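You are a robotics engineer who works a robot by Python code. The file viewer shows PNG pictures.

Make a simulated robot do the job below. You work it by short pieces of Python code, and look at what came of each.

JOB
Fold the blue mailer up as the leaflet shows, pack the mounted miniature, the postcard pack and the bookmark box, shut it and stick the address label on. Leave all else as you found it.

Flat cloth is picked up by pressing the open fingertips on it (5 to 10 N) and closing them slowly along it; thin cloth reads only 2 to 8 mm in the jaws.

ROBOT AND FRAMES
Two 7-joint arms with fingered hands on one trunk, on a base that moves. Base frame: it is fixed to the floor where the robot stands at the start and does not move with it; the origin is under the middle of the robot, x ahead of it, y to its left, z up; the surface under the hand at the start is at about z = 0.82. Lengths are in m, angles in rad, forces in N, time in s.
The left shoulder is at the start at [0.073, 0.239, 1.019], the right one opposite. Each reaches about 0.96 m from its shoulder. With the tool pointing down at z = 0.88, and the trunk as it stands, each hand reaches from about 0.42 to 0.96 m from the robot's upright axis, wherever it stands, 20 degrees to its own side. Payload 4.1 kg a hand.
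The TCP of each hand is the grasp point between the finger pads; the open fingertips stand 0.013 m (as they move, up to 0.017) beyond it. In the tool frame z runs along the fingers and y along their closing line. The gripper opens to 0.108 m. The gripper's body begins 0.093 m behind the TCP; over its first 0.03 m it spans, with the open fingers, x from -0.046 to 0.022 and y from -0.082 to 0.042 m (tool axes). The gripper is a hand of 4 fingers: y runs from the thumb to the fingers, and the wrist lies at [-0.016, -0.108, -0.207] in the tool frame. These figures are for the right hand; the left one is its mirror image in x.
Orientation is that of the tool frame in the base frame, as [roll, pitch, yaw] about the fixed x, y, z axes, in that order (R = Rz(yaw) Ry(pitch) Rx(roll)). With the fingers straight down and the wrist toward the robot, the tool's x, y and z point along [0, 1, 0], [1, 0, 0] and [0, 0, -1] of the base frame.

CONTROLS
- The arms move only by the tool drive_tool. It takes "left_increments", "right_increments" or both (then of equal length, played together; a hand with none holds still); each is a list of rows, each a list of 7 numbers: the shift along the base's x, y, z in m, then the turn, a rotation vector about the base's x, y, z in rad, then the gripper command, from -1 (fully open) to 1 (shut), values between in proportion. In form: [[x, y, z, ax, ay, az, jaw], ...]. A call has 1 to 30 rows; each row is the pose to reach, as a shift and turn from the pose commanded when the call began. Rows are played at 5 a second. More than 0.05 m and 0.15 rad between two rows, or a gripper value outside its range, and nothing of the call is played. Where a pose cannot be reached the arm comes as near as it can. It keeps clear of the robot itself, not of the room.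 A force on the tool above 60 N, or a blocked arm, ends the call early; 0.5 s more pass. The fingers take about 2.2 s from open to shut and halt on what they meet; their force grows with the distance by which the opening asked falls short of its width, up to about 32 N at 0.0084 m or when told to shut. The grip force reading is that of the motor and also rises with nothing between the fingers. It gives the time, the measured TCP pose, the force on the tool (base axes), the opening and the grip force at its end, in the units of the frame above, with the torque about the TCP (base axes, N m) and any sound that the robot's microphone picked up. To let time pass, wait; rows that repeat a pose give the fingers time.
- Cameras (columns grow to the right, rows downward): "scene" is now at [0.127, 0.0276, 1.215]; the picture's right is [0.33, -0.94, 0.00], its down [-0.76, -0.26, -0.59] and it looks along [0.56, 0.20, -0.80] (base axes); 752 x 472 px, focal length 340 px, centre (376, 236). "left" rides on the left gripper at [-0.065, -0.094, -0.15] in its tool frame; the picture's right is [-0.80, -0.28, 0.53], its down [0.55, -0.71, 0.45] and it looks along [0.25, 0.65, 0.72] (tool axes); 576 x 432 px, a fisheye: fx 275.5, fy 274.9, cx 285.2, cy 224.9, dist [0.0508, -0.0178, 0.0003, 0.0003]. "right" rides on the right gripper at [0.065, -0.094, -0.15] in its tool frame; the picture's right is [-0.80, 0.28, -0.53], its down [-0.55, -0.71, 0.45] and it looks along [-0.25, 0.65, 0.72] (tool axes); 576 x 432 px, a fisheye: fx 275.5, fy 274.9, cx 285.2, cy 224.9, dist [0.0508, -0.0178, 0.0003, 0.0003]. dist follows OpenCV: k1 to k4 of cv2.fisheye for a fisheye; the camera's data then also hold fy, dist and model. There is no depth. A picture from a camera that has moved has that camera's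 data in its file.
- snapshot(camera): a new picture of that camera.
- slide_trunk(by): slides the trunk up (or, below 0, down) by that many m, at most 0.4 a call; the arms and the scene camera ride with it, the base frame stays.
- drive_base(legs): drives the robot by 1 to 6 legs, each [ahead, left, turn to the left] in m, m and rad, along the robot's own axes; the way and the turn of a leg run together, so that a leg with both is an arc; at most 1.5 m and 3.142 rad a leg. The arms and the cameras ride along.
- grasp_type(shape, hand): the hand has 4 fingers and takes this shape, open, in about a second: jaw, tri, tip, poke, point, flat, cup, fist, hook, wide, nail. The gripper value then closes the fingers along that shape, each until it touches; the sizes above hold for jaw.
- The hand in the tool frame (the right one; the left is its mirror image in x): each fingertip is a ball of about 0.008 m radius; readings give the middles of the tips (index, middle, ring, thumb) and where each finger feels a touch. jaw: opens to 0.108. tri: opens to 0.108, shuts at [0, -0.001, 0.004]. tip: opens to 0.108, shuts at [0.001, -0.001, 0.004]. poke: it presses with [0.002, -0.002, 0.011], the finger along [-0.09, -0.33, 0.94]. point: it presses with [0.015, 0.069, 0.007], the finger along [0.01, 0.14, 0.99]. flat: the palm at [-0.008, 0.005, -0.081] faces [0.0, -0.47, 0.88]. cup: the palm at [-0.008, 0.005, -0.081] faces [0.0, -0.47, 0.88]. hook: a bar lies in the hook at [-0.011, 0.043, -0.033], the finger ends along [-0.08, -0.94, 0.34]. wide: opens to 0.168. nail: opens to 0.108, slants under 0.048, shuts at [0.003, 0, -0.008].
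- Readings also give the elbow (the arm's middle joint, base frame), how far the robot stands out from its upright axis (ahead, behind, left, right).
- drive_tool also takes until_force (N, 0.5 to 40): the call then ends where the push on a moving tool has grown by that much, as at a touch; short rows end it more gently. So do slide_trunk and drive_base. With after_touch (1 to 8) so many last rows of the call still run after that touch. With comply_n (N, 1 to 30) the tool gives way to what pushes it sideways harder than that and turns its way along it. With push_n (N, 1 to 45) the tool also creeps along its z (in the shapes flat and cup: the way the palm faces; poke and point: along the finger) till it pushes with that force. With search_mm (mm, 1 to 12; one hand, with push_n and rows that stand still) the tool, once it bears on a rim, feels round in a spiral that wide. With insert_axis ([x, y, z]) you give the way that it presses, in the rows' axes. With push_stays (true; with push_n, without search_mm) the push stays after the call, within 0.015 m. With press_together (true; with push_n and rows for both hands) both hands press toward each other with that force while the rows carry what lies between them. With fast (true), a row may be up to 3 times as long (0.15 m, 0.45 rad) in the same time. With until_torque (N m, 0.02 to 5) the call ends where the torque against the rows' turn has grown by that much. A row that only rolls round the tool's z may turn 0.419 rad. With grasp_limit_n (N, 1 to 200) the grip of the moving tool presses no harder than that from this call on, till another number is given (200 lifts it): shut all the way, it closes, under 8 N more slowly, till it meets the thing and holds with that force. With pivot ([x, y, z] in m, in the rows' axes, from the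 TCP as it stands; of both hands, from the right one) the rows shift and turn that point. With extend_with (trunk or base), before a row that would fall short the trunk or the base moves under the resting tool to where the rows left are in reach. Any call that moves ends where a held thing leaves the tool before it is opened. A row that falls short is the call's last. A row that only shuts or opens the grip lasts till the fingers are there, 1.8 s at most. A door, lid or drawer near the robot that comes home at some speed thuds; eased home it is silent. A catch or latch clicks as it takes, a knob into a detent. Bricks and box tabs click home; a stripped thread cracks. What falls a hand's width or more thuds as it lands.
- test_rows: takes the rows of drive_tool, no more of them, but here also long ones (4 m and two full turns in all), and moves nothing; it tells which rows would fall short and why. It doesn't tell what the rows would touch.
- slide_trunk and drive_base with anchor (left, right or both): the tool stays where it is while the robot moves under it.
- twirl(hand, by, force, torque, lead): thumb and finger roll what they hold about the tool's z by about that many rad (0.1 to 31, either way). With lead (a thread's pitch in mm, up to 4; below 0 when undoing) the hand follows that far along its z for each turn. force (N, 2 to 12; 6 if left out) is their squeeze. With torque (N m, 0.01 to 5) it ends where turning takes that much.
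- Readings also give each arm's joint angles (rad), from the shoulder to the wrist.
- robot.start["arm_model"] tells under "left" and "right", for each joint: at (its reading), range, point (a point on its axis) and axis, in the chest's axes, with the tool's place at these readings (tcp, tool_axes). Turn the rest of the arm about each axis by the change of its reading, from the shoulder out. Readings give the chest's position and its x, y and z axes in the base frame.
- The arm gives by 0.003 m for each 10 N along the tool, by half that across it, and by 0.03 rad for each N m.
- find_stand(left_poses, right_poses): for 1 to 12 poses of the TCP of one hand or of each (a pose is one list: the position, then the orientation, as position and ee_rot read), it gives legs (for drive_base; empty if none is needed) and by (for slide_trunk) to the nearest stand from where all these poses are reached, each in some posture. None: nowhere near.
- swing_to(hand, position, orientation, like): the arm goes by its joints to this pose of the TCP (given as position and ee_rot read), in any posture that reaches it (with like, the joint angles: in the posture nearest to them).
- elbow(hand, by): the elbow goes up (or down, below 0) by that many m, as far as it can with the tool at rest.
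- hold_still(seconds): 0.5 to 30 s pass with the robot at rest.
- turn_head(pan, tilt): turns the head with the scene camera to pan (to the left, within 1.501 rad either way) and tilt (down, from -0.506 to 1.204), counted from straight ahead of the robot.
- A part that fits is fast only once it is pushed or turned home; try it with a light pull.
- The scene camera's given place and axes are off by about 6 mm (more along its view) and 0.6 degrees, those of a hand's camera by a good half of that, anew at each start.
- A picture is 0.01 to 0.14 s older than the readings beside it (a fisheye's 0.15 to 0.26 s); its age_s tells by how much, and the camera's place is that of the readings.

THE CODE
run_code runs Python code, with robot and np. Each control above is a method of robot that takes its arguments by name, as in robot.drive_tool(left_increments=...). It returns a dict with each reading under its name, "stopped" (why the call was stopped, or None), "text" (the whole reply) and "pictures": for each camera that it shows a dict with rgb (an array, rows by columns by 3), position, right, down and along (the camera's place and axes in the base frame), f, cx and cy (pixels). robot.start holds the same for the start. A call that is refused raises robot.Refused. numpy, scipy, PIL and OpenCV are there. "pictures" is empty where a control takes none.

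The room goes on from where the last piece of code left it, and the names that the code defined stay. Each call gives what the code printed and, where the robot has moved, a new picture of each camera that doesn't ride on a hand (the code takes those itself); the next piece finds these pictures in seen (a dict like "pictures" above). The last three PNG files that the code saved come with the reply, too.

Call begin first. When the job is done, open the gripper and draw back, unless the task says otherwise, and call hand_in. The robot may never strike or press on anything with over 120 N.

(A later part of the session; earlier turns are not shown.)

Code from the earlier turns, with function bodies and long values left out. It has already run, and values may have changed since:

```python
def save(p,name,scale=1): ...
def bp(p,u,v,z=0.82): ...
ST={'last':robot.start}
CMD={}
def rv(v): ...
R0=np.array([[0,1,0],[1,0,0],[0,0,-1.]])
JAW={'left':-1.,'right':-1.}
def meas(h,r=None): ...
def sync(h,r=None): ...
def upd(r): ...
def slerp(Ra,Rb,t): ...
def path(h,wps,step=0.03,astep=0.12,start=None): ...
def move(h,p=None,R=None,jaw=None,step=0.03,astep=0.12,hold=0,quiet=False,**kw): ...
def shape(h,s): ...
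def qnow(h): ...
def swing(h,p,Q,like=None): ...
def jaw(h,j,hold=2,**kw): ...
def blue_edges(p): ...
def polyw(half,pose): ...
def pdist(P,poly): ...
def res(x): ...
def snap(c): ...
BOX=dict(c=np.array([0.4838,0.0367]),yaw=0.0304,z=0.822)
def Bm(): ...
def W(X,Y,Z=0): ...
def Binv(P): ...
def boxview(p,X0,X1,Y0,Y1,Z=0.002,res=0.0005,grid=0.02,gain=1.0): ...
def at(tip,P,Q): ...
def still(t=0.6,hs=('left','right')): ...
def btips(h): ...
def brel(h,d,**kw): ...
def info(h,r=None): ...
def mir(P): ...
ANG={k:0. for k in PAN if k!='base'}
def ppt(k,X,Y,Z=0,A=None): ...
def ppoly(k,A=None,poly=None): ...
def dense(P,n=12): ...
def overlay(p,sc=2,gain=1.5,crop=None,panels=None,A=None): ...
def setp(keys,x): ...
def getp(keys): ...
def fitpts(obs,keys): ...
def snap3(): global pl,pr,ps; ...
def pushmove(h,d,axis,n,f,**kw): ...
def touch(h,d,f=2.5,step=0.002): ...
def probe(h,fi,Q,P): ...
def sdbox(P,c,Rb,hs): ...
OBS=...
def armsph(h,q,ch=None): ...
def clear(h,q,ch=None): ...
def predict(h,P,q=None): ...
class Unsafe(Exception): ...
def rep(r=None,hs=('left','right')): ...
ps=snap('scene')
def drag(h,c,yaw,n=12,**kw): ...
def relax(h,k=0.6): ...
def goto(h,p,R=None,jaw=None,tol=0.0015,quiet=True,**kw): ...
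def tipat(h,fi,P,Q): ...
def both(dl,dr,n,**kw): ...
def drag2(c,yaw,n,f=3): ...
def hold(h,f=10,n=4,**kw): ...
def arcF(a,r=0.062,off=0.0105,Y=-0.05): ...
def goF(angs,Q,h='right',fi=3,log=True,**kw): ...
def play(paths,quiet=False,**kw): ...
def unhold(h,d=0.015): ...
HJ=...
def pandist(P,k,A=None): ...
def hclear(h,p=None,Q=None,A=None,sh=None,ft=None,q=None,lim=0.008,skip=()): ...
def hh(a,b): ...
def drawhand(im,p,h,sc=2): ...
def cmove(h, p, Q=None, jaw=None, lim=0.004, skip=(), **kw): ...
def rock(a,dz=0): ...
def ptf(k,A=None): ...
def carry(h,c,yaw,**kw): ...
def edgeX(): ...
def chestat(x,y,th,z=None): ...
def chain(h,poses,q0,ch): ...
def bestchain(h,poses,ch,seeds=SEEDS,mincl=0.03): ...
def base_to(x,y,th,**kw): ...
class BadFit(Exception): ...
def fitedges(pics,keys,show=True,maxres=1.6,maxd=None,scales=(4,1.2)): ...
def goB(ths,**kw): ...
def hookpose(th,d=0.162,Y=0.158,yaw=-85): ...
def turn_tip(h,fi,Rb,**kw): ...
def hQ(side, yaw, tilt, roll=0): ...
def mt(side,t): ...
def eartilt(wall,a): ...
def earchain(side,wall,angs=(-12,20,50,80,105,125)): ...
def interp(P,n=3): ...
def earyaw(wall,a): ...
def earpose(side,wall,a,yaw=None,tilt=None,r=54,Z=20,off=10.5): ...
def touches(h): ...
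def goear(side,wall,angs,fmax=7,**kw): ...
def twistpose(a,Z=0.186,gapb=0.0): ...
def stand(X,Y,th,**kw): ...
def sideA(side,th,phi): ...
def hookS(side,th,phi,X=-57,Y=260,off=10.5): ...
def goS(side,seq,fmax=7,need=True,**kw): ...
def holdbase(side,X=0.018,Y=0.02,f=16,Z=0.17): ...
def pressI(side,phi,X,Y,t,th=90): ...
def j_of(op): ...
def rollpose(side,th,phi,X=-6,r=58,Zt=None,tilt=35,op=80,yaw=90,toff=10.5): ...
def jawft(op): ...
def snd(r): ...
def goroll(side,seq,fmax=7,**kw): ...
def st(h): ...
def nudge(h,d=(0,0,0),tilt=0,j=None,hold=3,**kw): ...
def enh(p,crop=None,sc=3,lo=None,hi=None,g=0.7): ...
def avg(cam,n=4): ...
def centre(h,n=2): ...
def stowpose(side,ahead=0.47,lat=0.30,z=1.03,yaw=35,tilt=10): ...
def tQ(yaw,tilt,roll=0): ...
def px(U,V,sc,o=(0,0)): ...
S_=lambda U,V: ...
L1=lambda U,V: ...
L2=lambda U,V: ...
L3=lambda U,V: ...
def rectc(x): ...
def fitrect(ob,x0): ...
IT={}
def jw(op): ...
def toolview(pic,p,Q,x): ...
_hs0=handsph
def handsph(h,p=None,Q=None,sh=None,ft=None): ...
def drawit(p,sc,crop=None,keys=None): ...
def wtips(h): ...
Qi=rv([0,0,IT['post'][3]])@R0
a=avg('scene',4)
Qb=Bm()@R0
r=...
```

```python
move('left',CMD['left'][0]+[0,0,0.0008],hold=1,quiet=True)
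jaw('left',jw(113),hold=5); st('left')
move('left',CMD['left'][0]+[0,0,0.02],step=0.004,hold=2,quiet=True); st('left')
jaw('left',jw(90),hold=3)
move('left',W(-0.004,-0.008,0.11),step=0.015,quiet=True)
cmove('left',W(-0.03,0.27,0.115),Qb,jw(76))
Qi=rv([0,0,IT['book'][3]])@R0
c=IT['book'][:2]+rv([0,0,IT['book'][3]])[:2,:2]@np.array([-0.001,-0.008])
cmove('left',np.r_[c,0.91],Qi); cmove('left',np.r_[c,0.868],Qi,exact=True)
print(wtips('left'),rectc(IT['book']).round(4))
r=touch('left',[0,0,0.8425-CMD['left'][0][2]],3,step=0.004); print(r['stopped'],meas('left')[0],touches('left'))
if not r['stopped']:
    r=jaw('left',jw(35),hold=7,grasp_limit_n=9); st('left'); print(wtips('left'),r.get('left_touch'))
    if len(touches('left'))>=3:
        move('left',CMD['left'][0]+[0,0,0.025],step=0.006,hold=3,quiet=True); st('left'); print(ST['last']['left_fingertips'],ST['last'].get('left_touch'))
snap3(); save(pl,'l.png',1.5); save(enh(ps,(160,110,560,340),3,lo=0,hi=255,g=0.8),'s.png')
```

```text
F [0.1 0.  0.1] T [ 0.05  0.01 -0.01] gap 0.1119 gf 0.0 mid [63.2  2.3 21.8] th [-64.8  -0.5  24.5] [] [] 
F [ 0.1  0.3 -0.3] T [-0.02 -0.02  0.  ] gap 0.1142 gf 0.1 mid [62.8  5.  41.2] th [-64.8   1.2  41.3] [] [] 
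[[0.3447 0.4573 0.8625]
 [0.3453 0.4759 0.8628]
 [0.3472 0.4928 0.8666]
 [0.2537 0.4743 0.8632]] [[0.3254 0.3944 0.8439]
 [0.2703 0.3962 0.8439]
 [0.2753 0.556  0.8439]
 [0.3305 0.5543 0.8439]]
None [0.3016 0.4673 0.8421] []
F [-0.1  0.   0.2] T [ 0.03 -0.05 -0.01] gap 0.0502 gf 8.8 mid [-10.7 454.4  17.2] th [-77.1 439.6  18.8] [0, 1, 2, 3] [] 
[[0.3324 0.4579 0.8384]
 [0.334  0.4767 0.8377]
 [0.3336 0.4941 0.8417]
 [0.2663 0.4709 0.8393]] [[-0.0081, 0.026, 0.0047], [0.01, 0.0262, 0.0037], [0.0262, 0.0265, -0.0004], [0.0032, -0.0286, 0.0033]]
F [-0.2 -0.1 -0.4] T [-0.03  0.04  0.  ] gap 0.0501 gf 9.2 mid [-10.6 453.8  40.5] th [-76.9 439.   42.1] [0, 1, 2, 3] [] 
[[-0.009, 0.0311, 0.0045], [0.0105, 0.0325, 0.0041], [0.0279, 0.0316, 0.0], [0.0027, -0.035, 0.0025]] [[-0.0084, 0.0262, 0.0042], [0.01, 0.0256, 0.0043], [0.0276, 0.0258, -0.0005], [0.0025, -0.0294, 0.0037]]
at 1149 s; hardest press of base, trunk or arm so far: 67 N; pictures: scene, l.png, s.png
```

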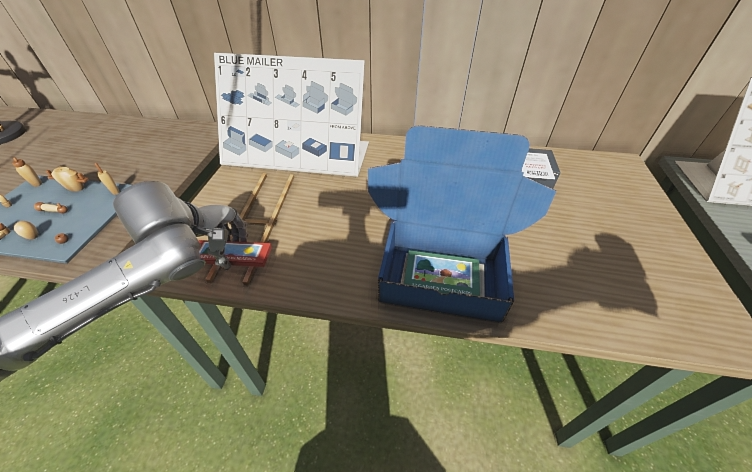

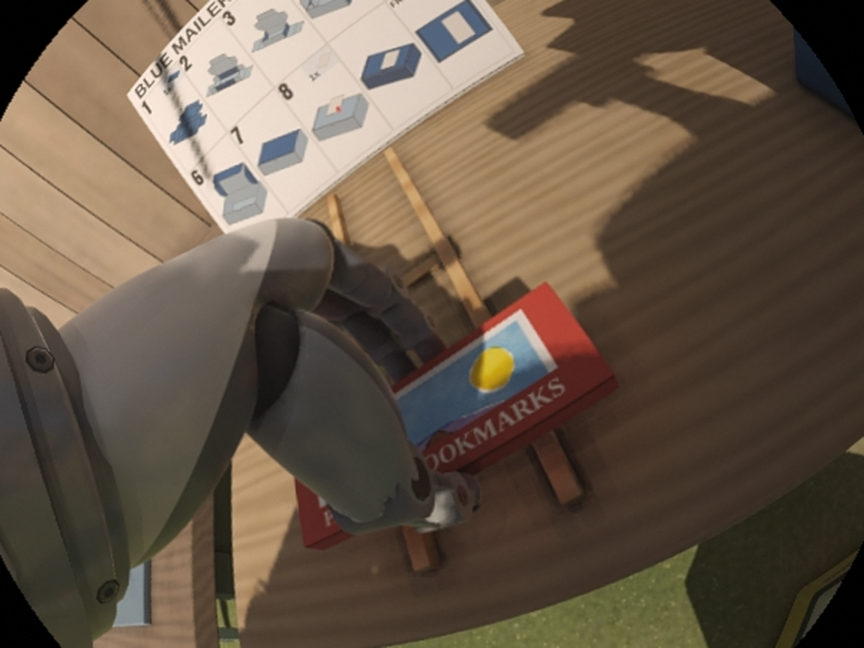

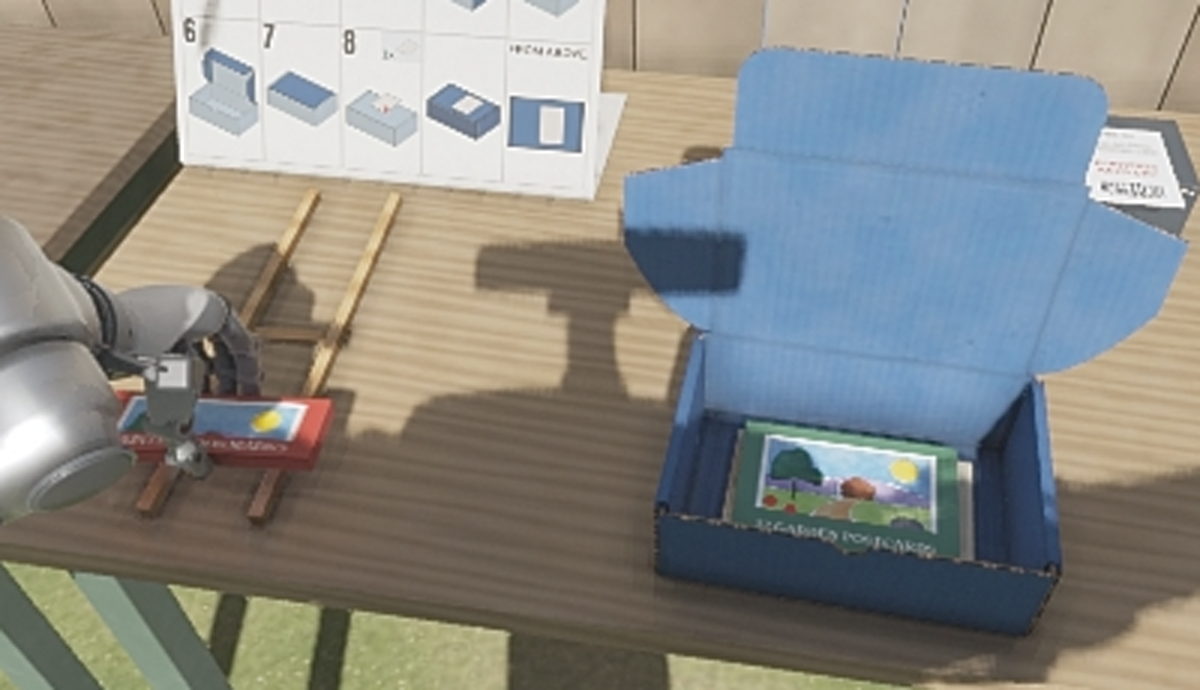

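```python
OBS.pop('book')
cmove('left',CMD['left'][0]*[1,1,0]+[0,0,0.94],Qi,step=0.02)
cmove('left',W(-0.01,0.27,0.118),Qb,step=0.025)
cmove('left',W(0.012,-0.008,0.115),Qb,step=0.025)
r=goto('left',W(0.012,-0.008,0.052),Qb,step=0.015); st('left')
r=touch('left',[0,0,-0.026],2.0,step=0.002); st('left')
move('left',CMD['left'][0]+[0,0,0.0008],hold=1,quiet=True)
jaw('left',jw(68),hold=5); st('left')
move('left',CMD['left'][0]+[0,0,0.02],step=0.005,hold=1,quiet=True)
move('left',W(0.0,-0.008,0.12),step=0.02,hold=3,quiet=True); a=avg('left',2)
cmove('left',W(-0.04,0.26,0.15),hQ('L',40,10),hold=2)
shape('left','jaw'); sync('left')
save(enh(a,None,1.5,lo=0,hi=220),'l.png'); snap3(); save(enh(ps,(160,110,560,340),3,lo=0,hi=255,g=0.8),'s.png')
```

```text
F [ 0.2  0.  -1. ] T [ 0.02  0.   -0.01] gap 0.0486 gf 9.1 mid [45.1  3.6 47.7] th [-22.3  -3.5  50.5] [0, 1, 2, 3] [] 
F [ 0.  -0.3  0.6] T [-0.01 -0.01 -0.01] gap 0.0489 gf 9.4 mid [42.5 -1.1 31.1] th [-23.1  -7.7  32.8] [0, 1, 2, 3] [] stopped in row 11 (left hand): the force on the tool changed by as much as was asked; the commanded pose now lies on the row's line, as far along as the tool got
F [-0.5 -0.  -0.3] T [ 0.   -0.01  0.03] gap 0.0702 gf 0.1 mid [55.9  1.2 32.6] th [-29.5  -5.   35. ] [] []
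at 1172 s; hardest press of base, trunk or arm so far: 67 N; pictures: scene, l.png, s.png
```

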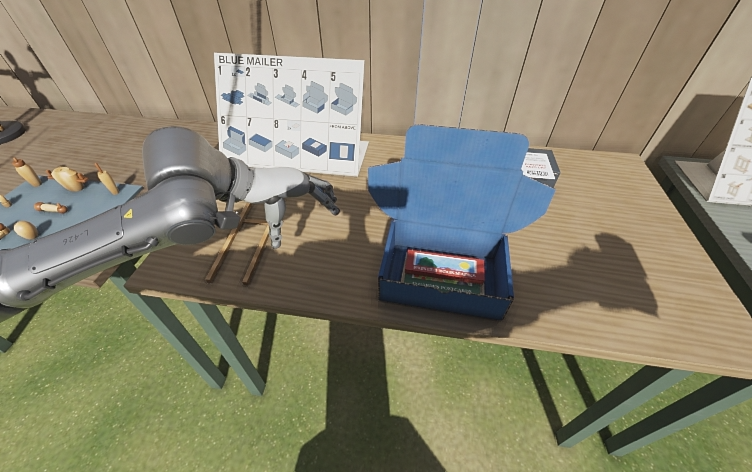

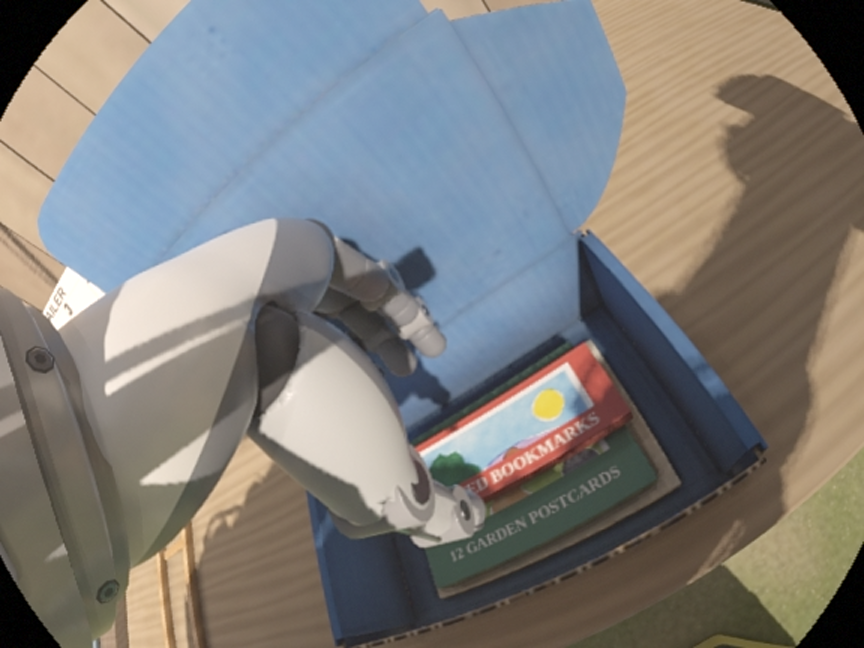

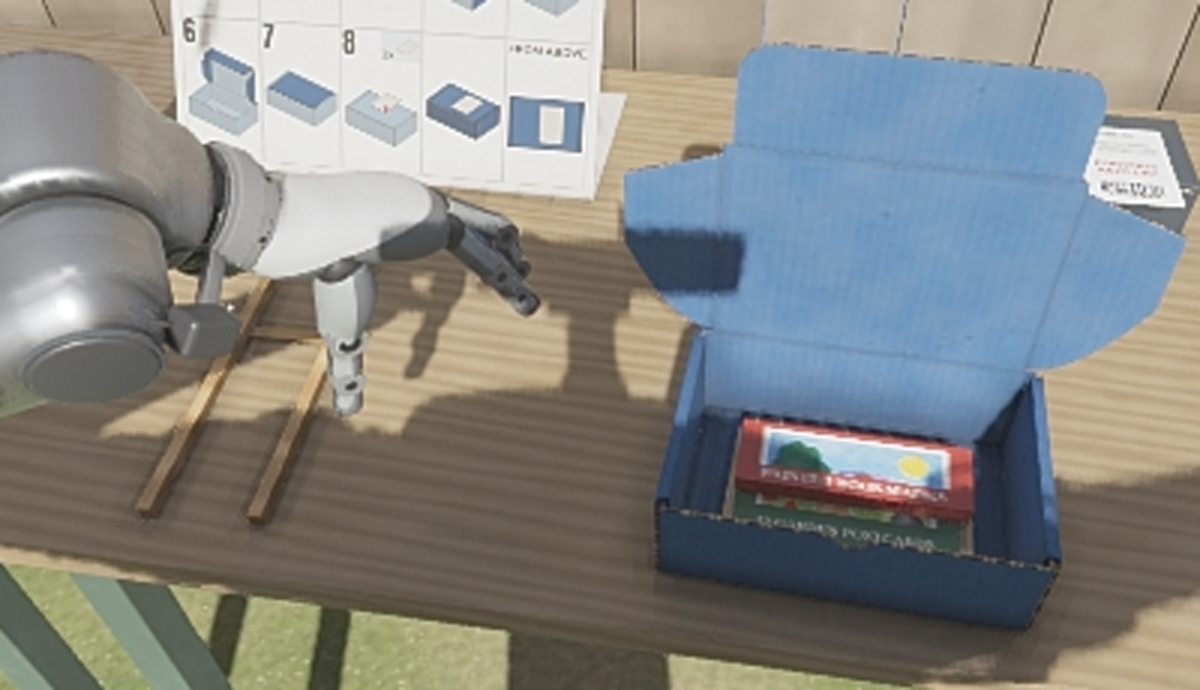

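```python
print(qnow('right'),ST['last']['right_elbow'])
stand(-0.64,0,0,anchor='left'); upd(robot.turn_head(pan=0,tilt=0.8))
p,Q=W(-0.04,-0.27,0.2),hQ('R',40,10)
o=predict('right',path('right',[(p,Q,None)])); print(o[-1])
swing('right',p,Q,like=[0.5,1.1,-0.4,2.1,1.2,-1.08,0.15])
cmove('left',W(-0.04,0.27,0.2),hQ('L',40,10),hold=2)
snap3(); ANG.update(F=86); fitedges([ps,pl,pr],['x','y','yaw','B','lid','tuck','dL','dR'])
save(overlay(ps,3,crop=(230,60,530,340)),'s.png')
```

```text
[ 0.934  2.327 -1.67   2.337  0.375  0.023  1.255] [-0.3813, -0.4039, 1.3983]
base [-0.3542, 0.1054, -0.14] None
(array([-1.116 ,  2.4021,  0.6902,  2.0226,  0.6343, -0.0213,  1.2157]), np.float64(2.8438138784159865e-05))
R box [ -39.6 -269.9  200.1] F [0.4, 0.1, -0.2] T [-0.02, -0.02, -0.03] gap 0.0353 gf 0.1 err [0. 0. 0.]
[ 0.538  1.143 -0.363  2.213  1.192 -1.11   0.267]
{'x': 277.1, 'y': 25.8, 'yaw': -7.8, 'B': 77.8, 'lid': 8.9, 'tuck': 1.3, 'dL': -2.2, 'dR': 2.0} med res 0.74
at 1180 s; hardest press of base, trunk or arm so far: 67 N; pictures: scene, s.png
```

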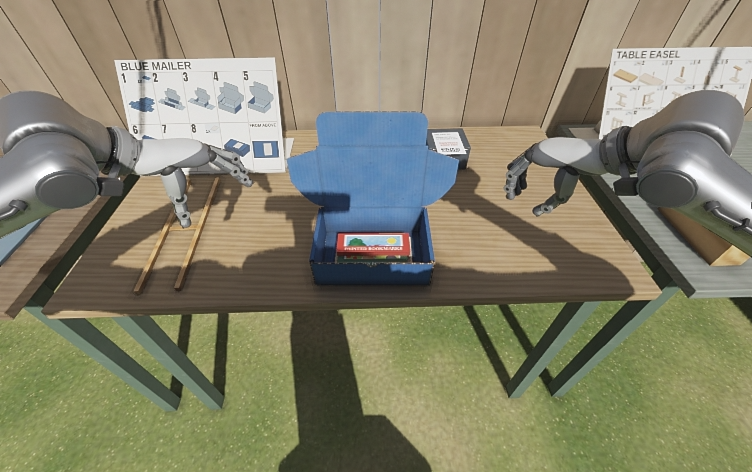

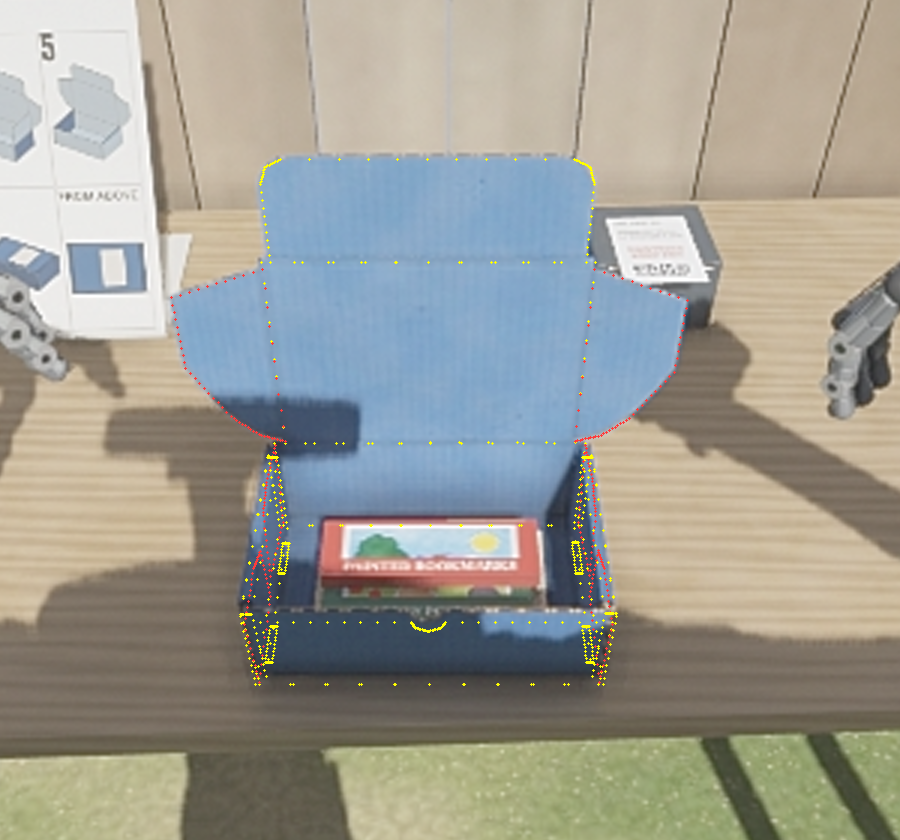

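```python
BOX['c']=np.array([0.288,0.025]); ANG.update(B=86,lid=1.5,tuck=0,F=86)
fitedges([ps,pl,pr],['x','y','yaw'],scales=(2,1.0))
fitedges([ps,pl,pr],['lid','tuck','dL','dR'],scales=(2,1.0))
save(overlay(ps,3,crop=(230,60,530,340)),'s.png'); save(overlay(pl,3,crop=(200,0,560,330)),'l.png'); save(overlay(pr,3,crop=(16,0,376,330)),'r.png')
```

```text
{'x': 287.8, 'y': 24.4, 'yaw': -7.8} med res 0.77
{'lid': 1.2, 'tuck': 1.2, 'dL': -1.3, 'dR': 2.6} med res 0.77
at 1180 s; hardest press of base, trunk or arm so far: 67 N; pictures: s.png, l.png, r.png
```

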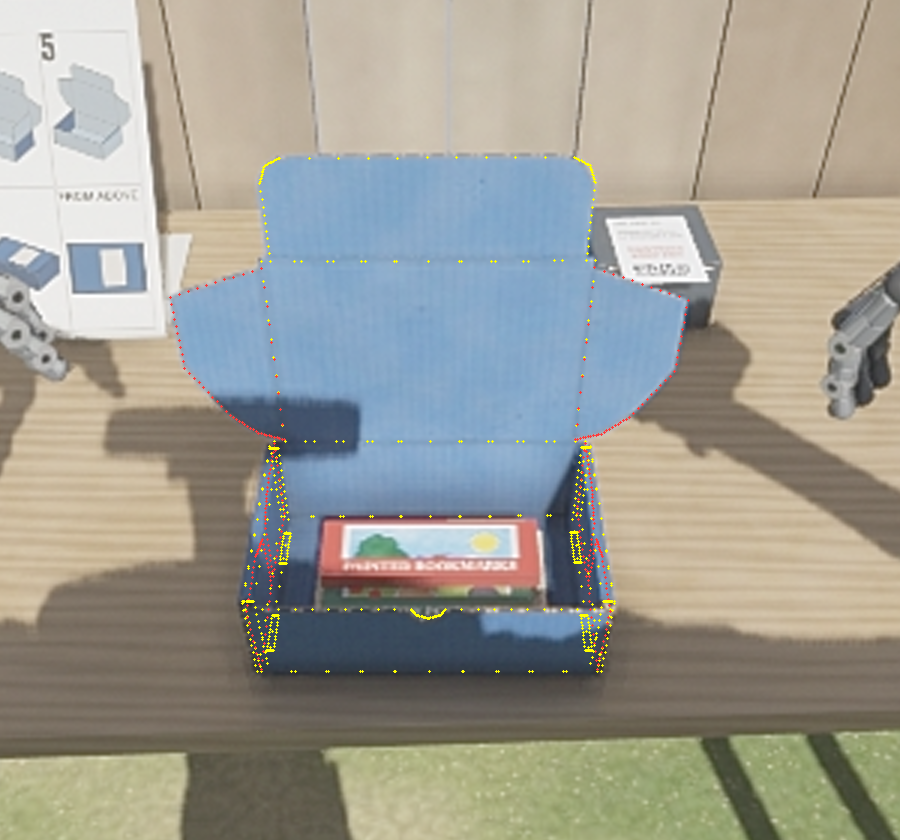

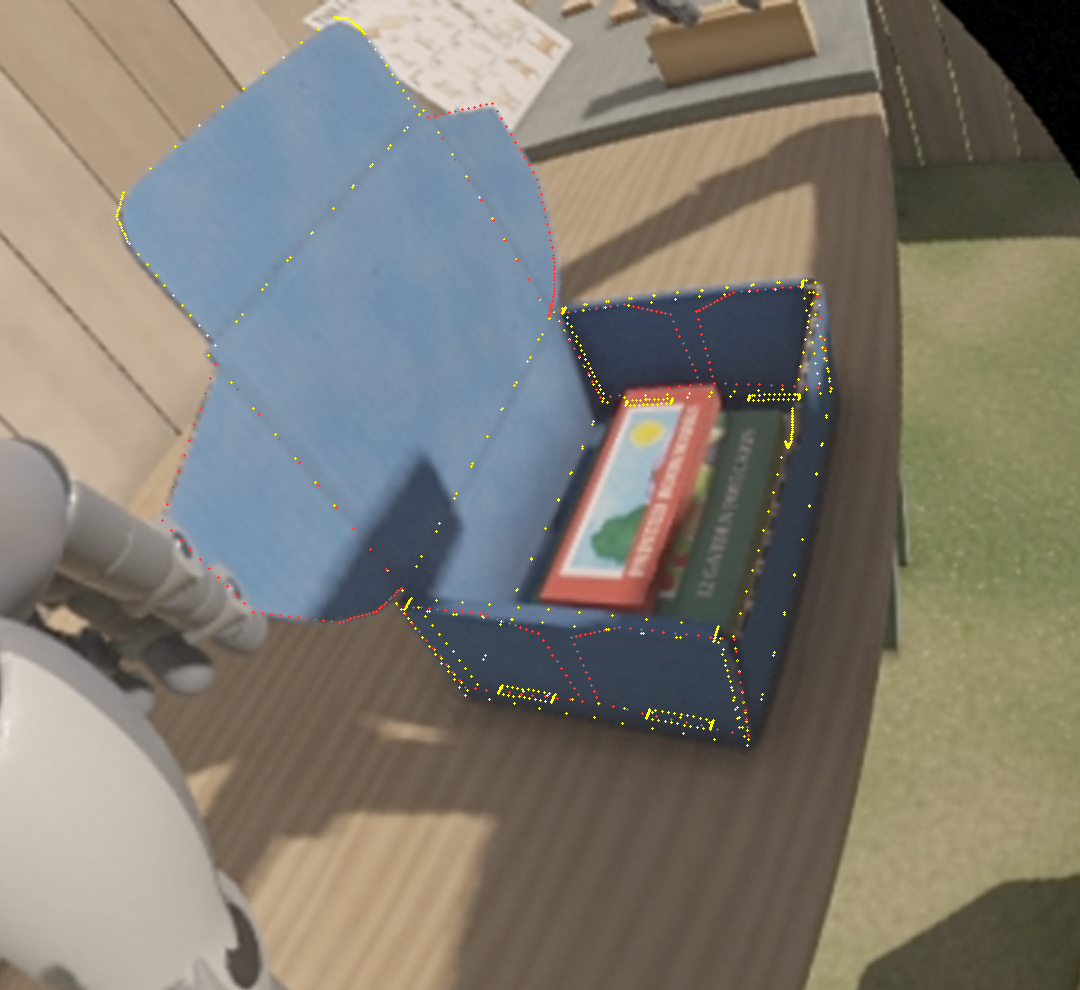

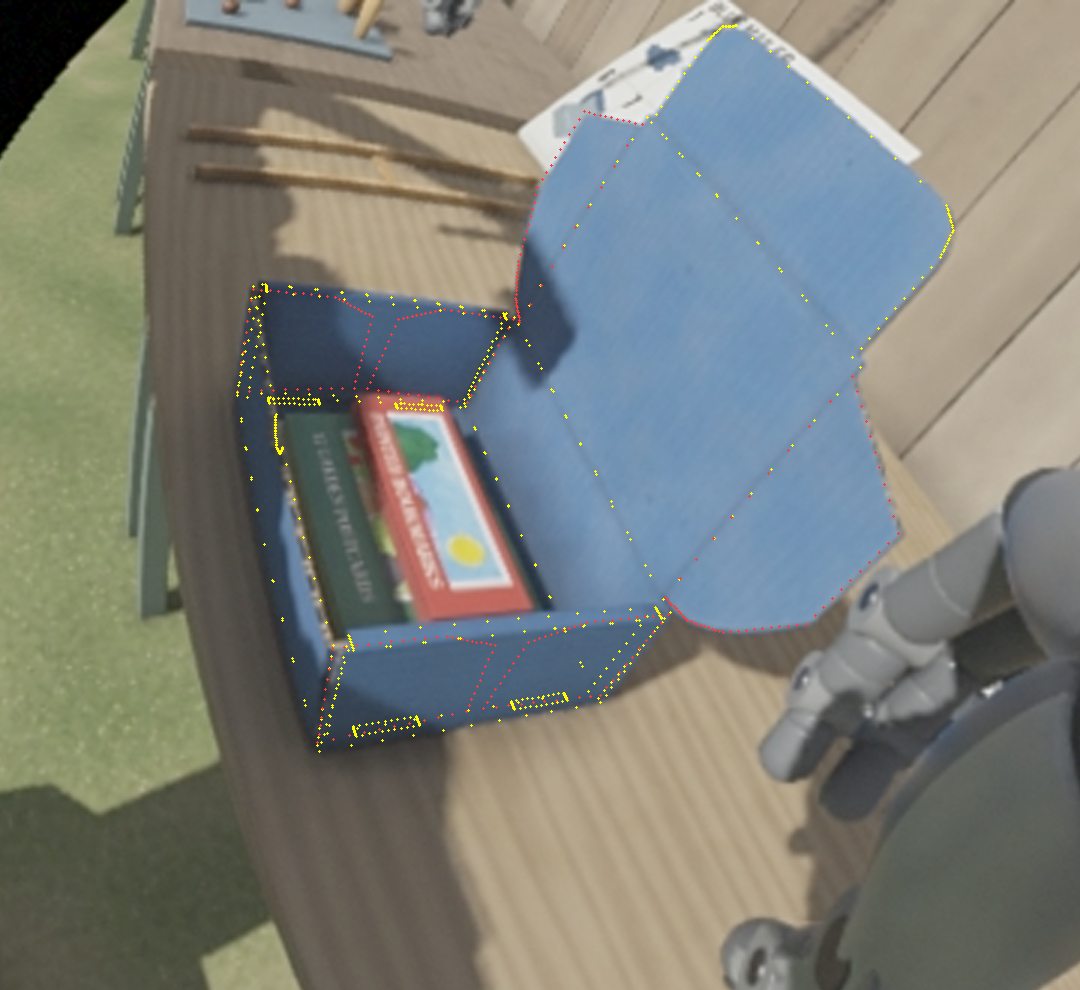

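```python
HJ['tip']=[(8,44,-36),(5,54,-12),(-10,35,-35),(-9,3,-36),(-30,30,-42),(-28,0,-43),(-2,-55,-54),(-3,-62,-20)]
shape('left','point'); sync('left'); shape('right','tip'); sync('right'); upd(robot.hold_still(seconds=0.5))
print(ST['last']['left_fingertips'],ST['last']['right_fingertips'],JAW)
def anvil(d,off=9.0,yaw=35,tilt=62,Y=0):
    Q=hQ('L',yaw,tilt); return tipat('left',0,ppt('lid',303-d,Y,off),Q),Q
def pushT(b,r=55,off=9.5,Y=0,yaw=20,tilt=None):
    A={**ANG,'tuck':b}; Q=hQ('R',yaw,np.interp(b,[0,50,100],[-12,0,8]) if tilt is None else tilt); return tipat('right',0,ppt('tuck',303+r,Y,-off,A),Q),Q,A
PL=[];PR=[]
for b,d in ((0,8),(20,9),(40,12),(60,17),(80,24),(97,30)):
    p1,Q1=anvil(d); p2,Q2,A=pushT(b); PL.append((p1,Q1,None)); PR.append((p2,Q2,None))
    print(b,np.round(Binv(p1)*1000),np.round(Binv(p2)*1000),hh(handsph('left',p1,Q1),handsph('right',p2,Q2)),hclear('left',p1,Q1,A),hclear('right',p2,Q2,A))
for h,P in (('left',PL),('right',PR)):
    o=predict(h,path(h,P)); print(h,max(e for q,e in o),o[len(o)//2][0].round(2),o[-1][0].round(2),clear(h,o[-1][0]))
```

```text
[[-0.0151, 0.0677, 0.0005], [0.0114, -0.008, -0.0608], [0.027, -0.0097, -0.0678], [-0.0119, 0.0349, -0.029]] [[-0.0001, 0.0607, 0.0033], [-0.0099, -0.0043, -0.0508], [-0.0267, -0.0079, -0.0596], [-0.0068, -0.0613, 0.0021]] {'left': -1.0, 'right': -1.0}
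0 [ 63.  31. 160.] [ 47. -20. 297.] (50, 'idx3', 'idx3') {'lid': (0, 'idx3'), 'tuck': (3, 'idx3')} {'tuck': (-6, 'idx2')}
20 [ 63.  31. 159.] [ 26. -20. 293.] (48, 'idx3', 'idx3') {'lid': (-1, 'idx3'), 'tuck': (3, 'idx3')} {'tuck': (-1, 'idx2')}
40 [ 62.  31. 156.] [  7. -21. 282.] (47, 'idx3', 'idx3') {'lid': (-1, 'idx3'), 'tuck': (5, 'idx3')} {'tuck': (0, 'idx3')}
60 [ 62.  31. 151.] [ -8. -21. 266.] (47, 'idx2', 'idx3') {'lid': (-1, 'idx3')} {'tuck': (0, 'idx3')}
80 [ 62.  31. 144.] [-19. -21. 246.] (39, 'idx1', 'idx3') {'lid': (-1, 'idx3')} {'tuck': (0, 'idx3')}
97 [ 62.  31. 138.] [-23. -21. 227.] (32, 'idx1', 'idx3') {'lid': (-1, 'idx3'), 'tuck': (-1, 'mid1')} {'tuck': (0, 'idx3')}
left 6.131964656167478e-05 [ 0.36  0.37 -0.48  1.91  0.24 -0.39  0.28] [ 0.33  0.26 -0.48  1.77  0.18 -0.19  0.21] (np.float64(0.07359361819512109), 'table', 6)
right 2.3752408516085572e-05 [ 1.24  0.65 -0.76  1.81  1.08 -1.65  0.79] [ 1.08  0.63 -0.91  2.13  0.65 -1.59  1.1 ] (np.float64(0.21326127587466326), 'table', 0)
at 1183 s; hardest press of base, trunk or arm so far: 67 N; pictures: scene
```

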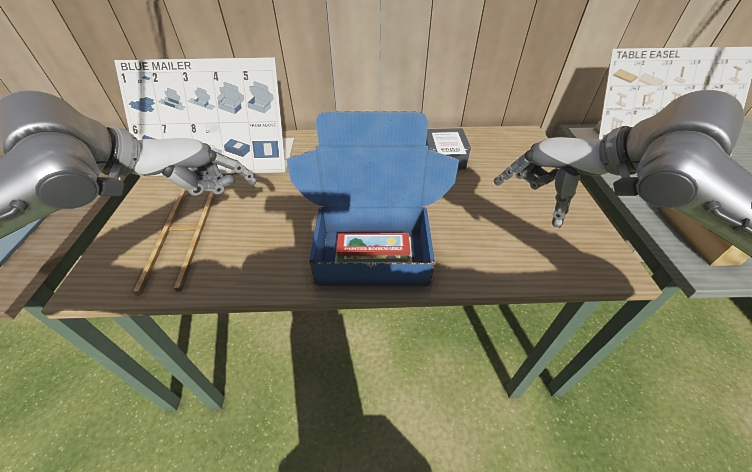

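```python
_hs1=_hs0
def handsph(h,p=None,Q=None,sh=None,ft=None):
    sh=sh or ST['last'][h+'_shape']
    if sh=='tip':
        m=np.array([1 if h=='right' else -1,1,1]); f=np.array(ST['last'][h+'_fingertips'])*m if ft is None else np.array(ft); g=np.clip((f[0,1]-0.008)/0.053,0,1)
        J=g*np.array(HJ['jaw'],float)+(1-g)*np.array(HJ['jawshut'],float); J[2:6]=np.array(HJ['nail'])[2:6]; J[0,0]=7; J[1,0]=3; HJ['tip']=J
    return _hs1(h,p,Q,'jaw' if sh in('wide','tri') else sh,ft)
jaw('right',j_of(56),hold=4)
def anvil(d,off=9.0,yaw=45,tilt=66,Y=0):
    Q=hQ('L',yaw,tilt); return tipat('left',0,ppt('lid',303-d,Y,off),Q),Q
def pushT(b,r=55,off=9.5,Y=0,yaw=30,tilt=None):
    A={**ANG,'tuck':b}; Q=hQ('R',yaw,np.interp(b,[0,50,100],[-8,-3,0]) if tilt is None else tilt); return tipat('right',0,ppt('tuck',303+r,Y,-off,A),Q),Q,A
PL=[];PR=[]
for b,d in ((0,8),(20,9),(40,12),(60,17),(80,24),(97,30)):
    p1,Q1=anvil(d); p2,Q2,A=pushT(b); PL.append((p1,Q1,None)); PR.append((p2,Q2,None))
    print(b,np.round(Binv(p1)*1000),np.round(Binv(p2)*1000),hh(handsph('left',p1,Q1),handsph('right',p2,Q2)),hclear('left',p1,Q1,A),hclear('right',p2,Q2,A))
for h,P in (('left',PL),('right',PR)):
    o=predict(h,path(h,P)); print(h,max(e for q,e in o),o[len(o)//2][0].round(2),o[-1][0].round(2),clear(h,o[-1][0]))
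p,Q,A=pushT(0,off=22)
cmove('right',W(-0.02,-0.15,0.33),Q); cmove('right',p+[0,0,0.05],Q); cmove('right',p,Q,exact=True)
p,Q=anvil(8,off=60); cmove('left',p,Q); p,Q=anvil(8,off=16); cmove('left',p,Q,exact=True)
print(qnow('left'),qnow('right'),btips('left')[0],btips('right')[0])
snap3(); save(overlay(ps,3,crop=(230,20,530,300),panels=['lid','tuck']),'s.png'); save(overlay(pl,1.5,panels=['lid','tuck']),'l.png'); save(overlay(pr,1.5,panels=['lid','tuck']),'r.png')
```

```text
0 [ 71.  30. 157.] [ 72. -17. 289.] (50, 'idx3', 'idx3') {'lid': (-1, 'idx3'), 'tuck': (3, 'idx3')} {'tuck': (-1, 'idx2')}
20 [ 71.  30. 156.] [ 52. -17. 289.] (48, 'idx3', 'idx3') {'lid': (-1, 'idx3'), 'tuck': (3, 'idx3')} {'tuck': (0, 'idx3')}
40 [ 71.  30. 153.] [ 34. -17. 282.] (47, 'idx3', 'idx3') {'lid': (-1, 'idx3'), 'tuck': (5, 'idx3')} {'tuck': (0, 'idx3')}
60 [ 71.  30. 148.] [ 18. -17. 269.] (47, 'idx3', 'idx3') {'lid': (-1, 'idx3')} {'tuck': (0, 'idx3')}
80 [ 70.  30. 141.] [  8. -18. 252.] (45, 'idx2', 'idx3') {'lid': (-1, 'idx3')} {'tuck': (0, 'idx3')}
97 [ 70.  30. 135.] [  4. -18. 235.] (38, 'idx2', 'idx3') {'lid': (-1, 'idx3'), 'tuck': (7, 'mid1')} {'tuck': (0, 'idx3')}
left 8.996982066195767e-05 [ 0.42  0.58 -0.52  1.93  0.66 -0.32  0.1 ] [ 0.45  0.48 -0.65  1.72  0.7   0.05 -0.03] (np.float64(0.05830757919179827), 'table', 2)
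right 2.0046556074618936e-05 [ 1.22  0.65 -0.76  1.76  1.08 -1.54  0.61] [ 1.14  0.6  -0.83  1.95  0.9  -1.53  0.83] (np.float64(0.22720052376178324), 'table', 0)
[ 0.429  0.464 -0.597  1.791  0.586 -0.031  0.052] [ 1.379  0.532 -0.838  1.522  1.122 -1.548  0.613] [ 71.5   1.1 219.9] [115.5  -0.6 281.1]
at 1197 s; hardest press of base, trunk or arm so far: 67 N; pictures: scene, s.png, l.png, r.png
```

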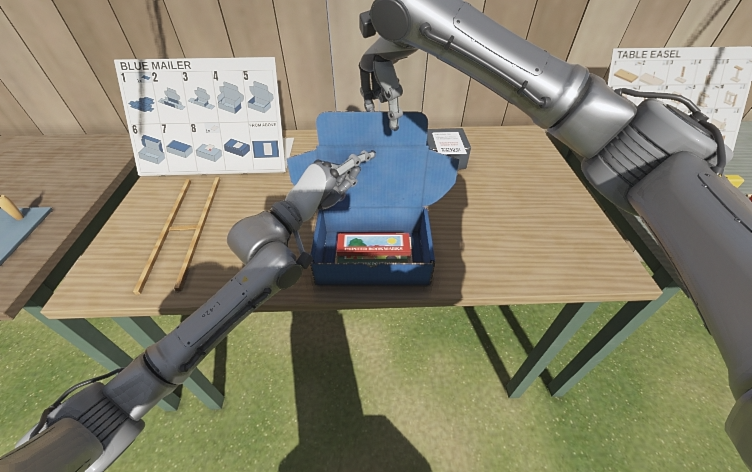

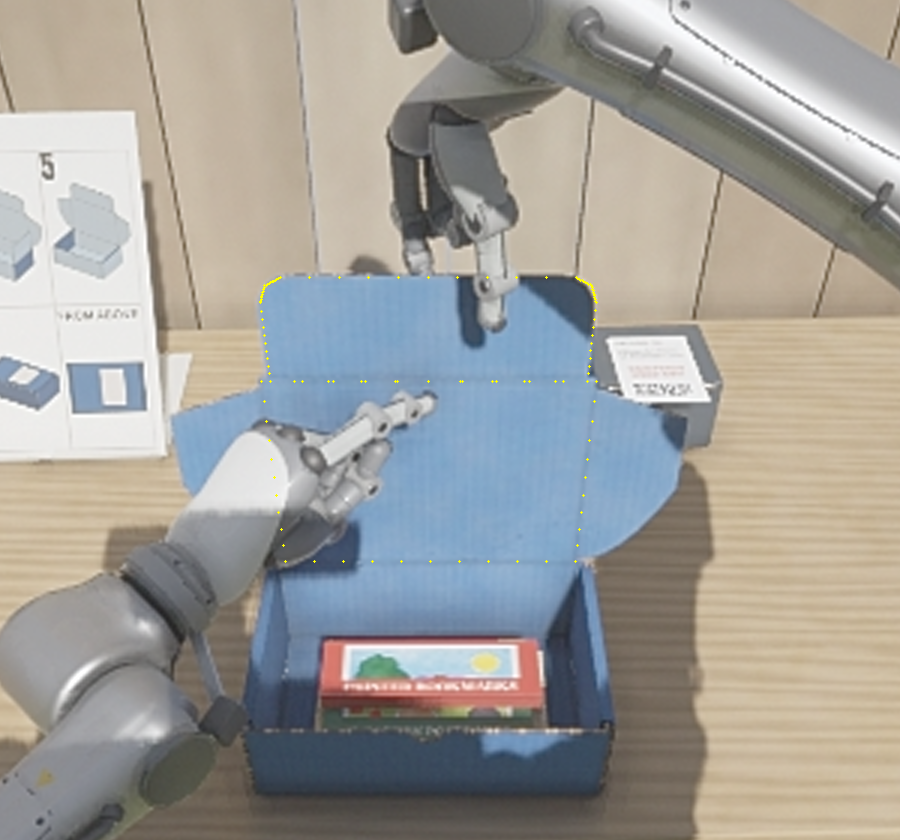

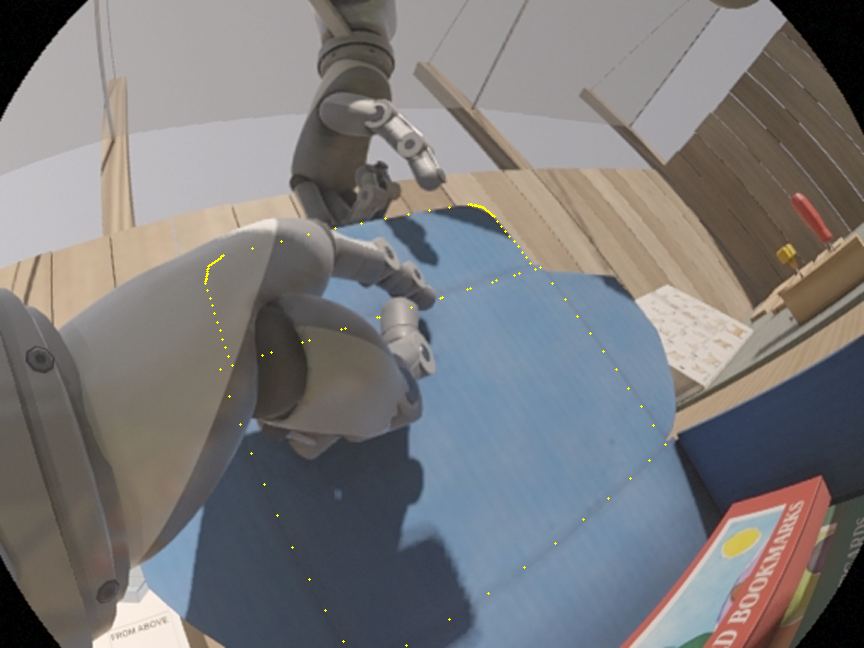

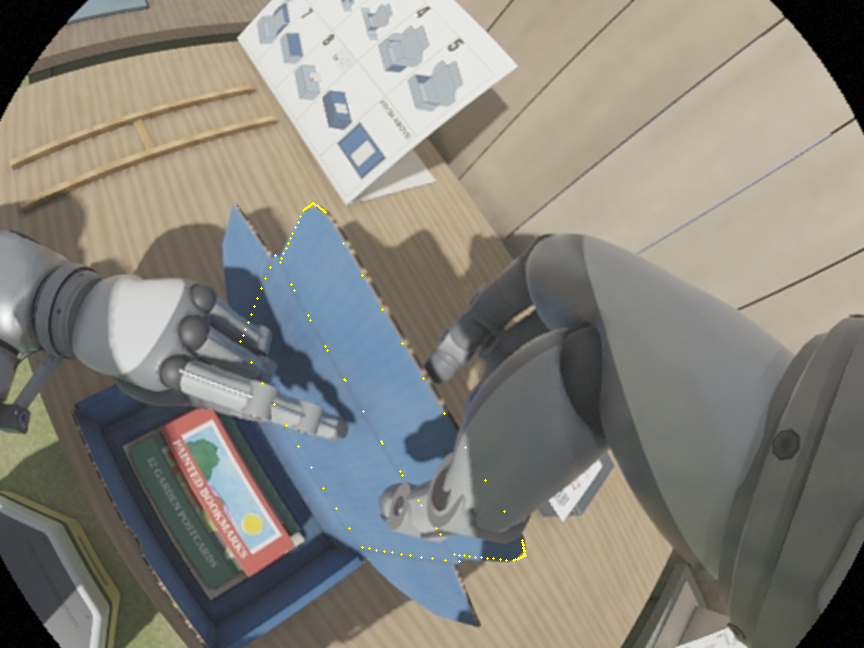

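```python
print(ST['last']['left_elbow']); upd(robot.elbow(hand='left',by=0.08)); sync('left'); print(ST['last']['left_elbow'],qnow('left'),clear('left',qnow('left')))
def move2(pl_,Ql,pr_,Qr,jl=None,jr=None,step=0.008,astep=0.06,hold=2,**kw):
    W_={'left':(pl_,Ql,jl),'right':(pr_,Qr,jr)}
    n=max(len(path(h,[W_[h]],step,astep)) for h in W_); P={}
    for h,(p,Q,j) in W_.items():
        p0,Q0=CMD[h]; j0=JAW[h]; p=p0 if p is None else p; Q=Q0 if Q is None else Q; j=j0 if j is None else j
        P[h]=[(p0+(p-p0)*k/n,slerp(Q0,Q,k/n),j0+(j-j0)*k/n) for k in range(1,n+1)]; P[h]+=[P[h][-1]]*hold
    return play(P,quiet=True,**kw)
def FF(h): r=ST['last']; return (np.array(r.get(h+'_mean force',r[h+'_force']))@Bm()).round(1)
def goT(seq,**kw):
    for b,d in seq:
        p1,Q1=anvil(d,**kw); p2,Q2,A=pushT(b); r=move2(p1,Q1,p2,Q2)
        print(b,'L',FF('left'),btips('left')[0],touches('left'),'R',FF('right'),btips('right')[0],touches('right'),r['stopped'] or '')
        if max(np.linalg.norm(FF('left')),np.linalg.norm(FF('right')))>12 or r['stopped']: return False
    return True
goT([(0,7),(10,8),(20,10),(32,12)],off=8)
snap3(); save(overlay(ps,3,crop=(230,20,530,300),panels=['lid','F','dL','dR']),'s.png'); save(overlay(pl,1.5,panels=['lid','B']),'l.png'); save(overlay(pr,1.5,panels=['lid','F']),'r.png')
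```

```text
[-0.0411, 0.4539, 0.8997]
[-0.0411, 0.4539, 0.8997] [ 0.429  0.464 -0.597  1.791  0.586 -0.031  0.052] (np.float64(0.08327520425835241), 'table', 2)
0 L [-0.2  0.2 -0.1] [ 80.5  -0.5 219.1] [0] R [-0.  -0.   0.4] [102.8   2.3 280.4] [] 
10 L [-2.6 -0.1  0.4] [ 80.6  -0.4 219. ] [0] R [ 2.   0.  -0.4] [ 94.2  -1.8 282.5] [0] 
20 L [-5.2 -0.   1.3] [ 78.7  -1.6 220.5] [0] R [ 3.7  0.4 -0.9] [ 84.4   0.1 281.3] [0] 
32 L [-7.2 -0.4  2.8] [ 77.9   1.9 217.4] [0] R [5.1 1.2 0.9] [ 70.6  -1.2 280.2] [0]
at 1203 s; hardest press of base, trunk or arm so far: 67 N; pictures: scene, s.png, l.png, r.png
```

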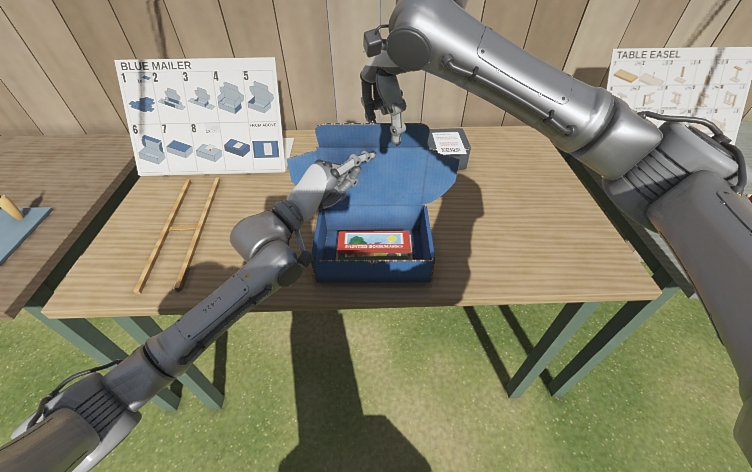

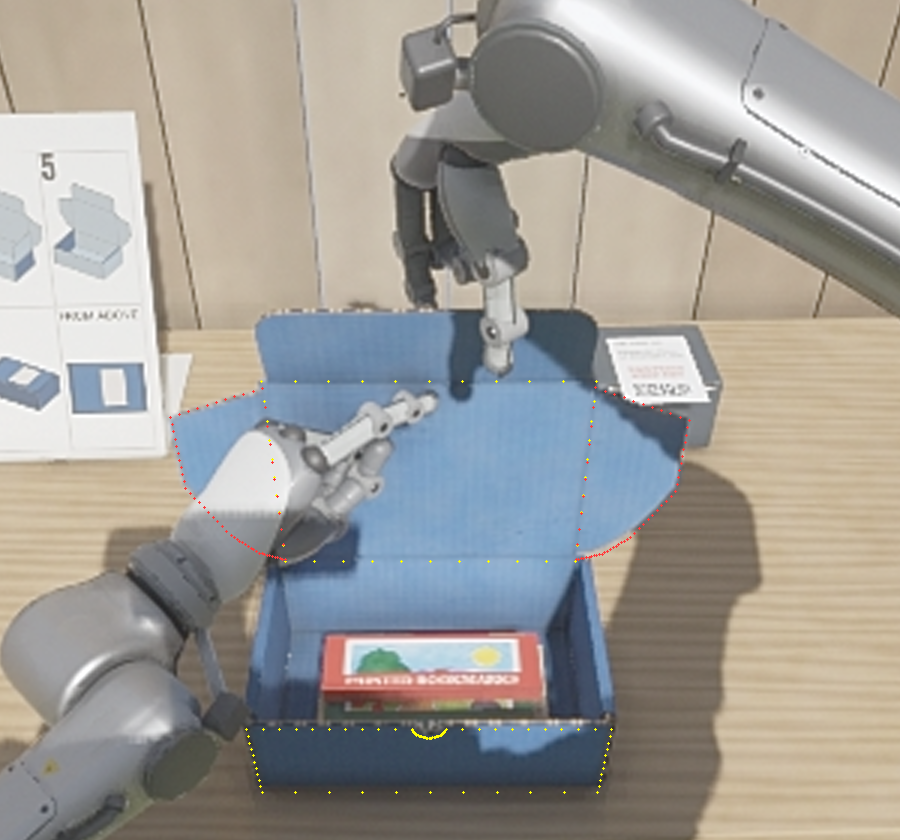

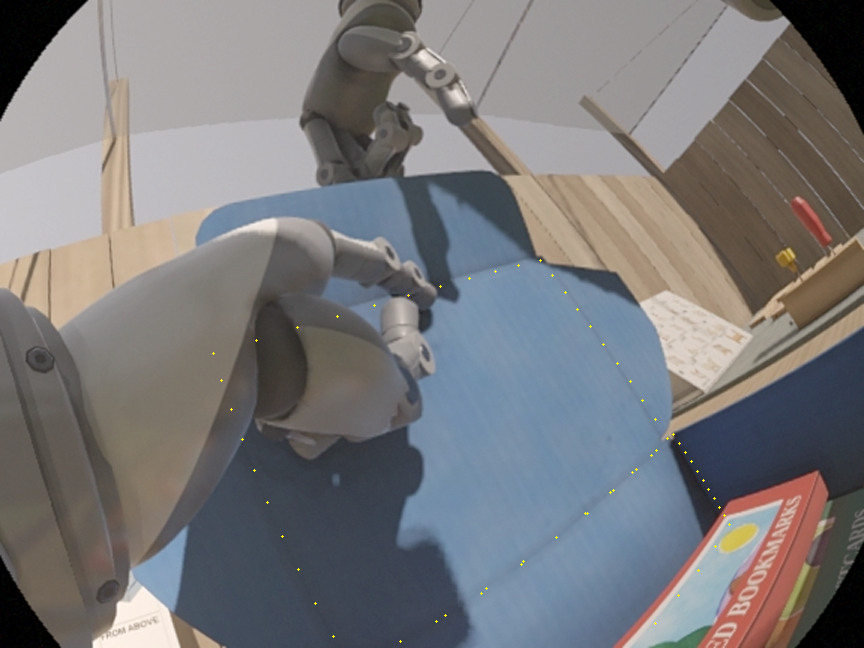

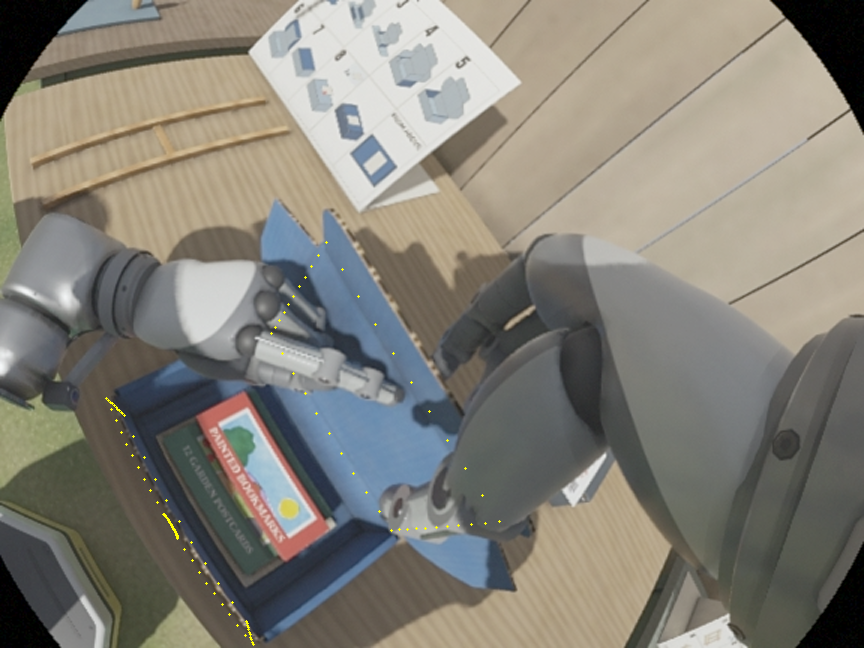

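```python
goT([(44,15),(56,18),(68,22),(80,26),(90,29),(99,31)],off=8)
snap3(); A={**ANG,'tuck':97}
save(overlay(ps,3,crop=(230,20,530,300),panels=['lid','F','tuck'],A=A),'s.png'); save(overlay(pl,1.5,panels=['lid','tuck'],A=A),'l.png'); save(overlay(pr,1.5,panels=['lid','F','tuck'],A=A),'r.png')
```

```text
44 L [-7.6  0.7  2.7] [ 79.1  -0.1 211.8] [0] R [ 5.2 -0.6  1. ] [ 62.   -0.5 274.9] [0] 
56 L [-7.1  1.5  1.8] [ 79.    0.1 211.5] [0] R [ 4.9 -0.7  2.8] [ 52.8  -0.2 268.8] [0] 
68 L [-5.6  0.6  1.6] [ 79.2  -2.8 207.9] [0] R [ 3.3 -0.6  4.3] [ 46.1  -1.  260.3] [0] 
80 L [-4.7 -0.4  1.7] [ 77.   -1.4 199.4] [0] R [ 2.4 -1.   4.1] [ 39.7  -0.3 250.8] [0] 
90 L [-3.2 -0.4  0.1] [ 80.5  -1.  201.1] [0] R [ 1.5 -0.4  4. ] [ 36.4  -0.2 239.1] [0] 
99 L [-1.3 -0.3  0.8] [ 79.6   0.1 197.6] [0] R [-0.1  0.8  3.7] [ 35.    0.9 231.1] [0]
at 1210 s; hardest press of base, trunk or arm so far: 67 N; pictures: scene, s.png, l.png, r.png
```

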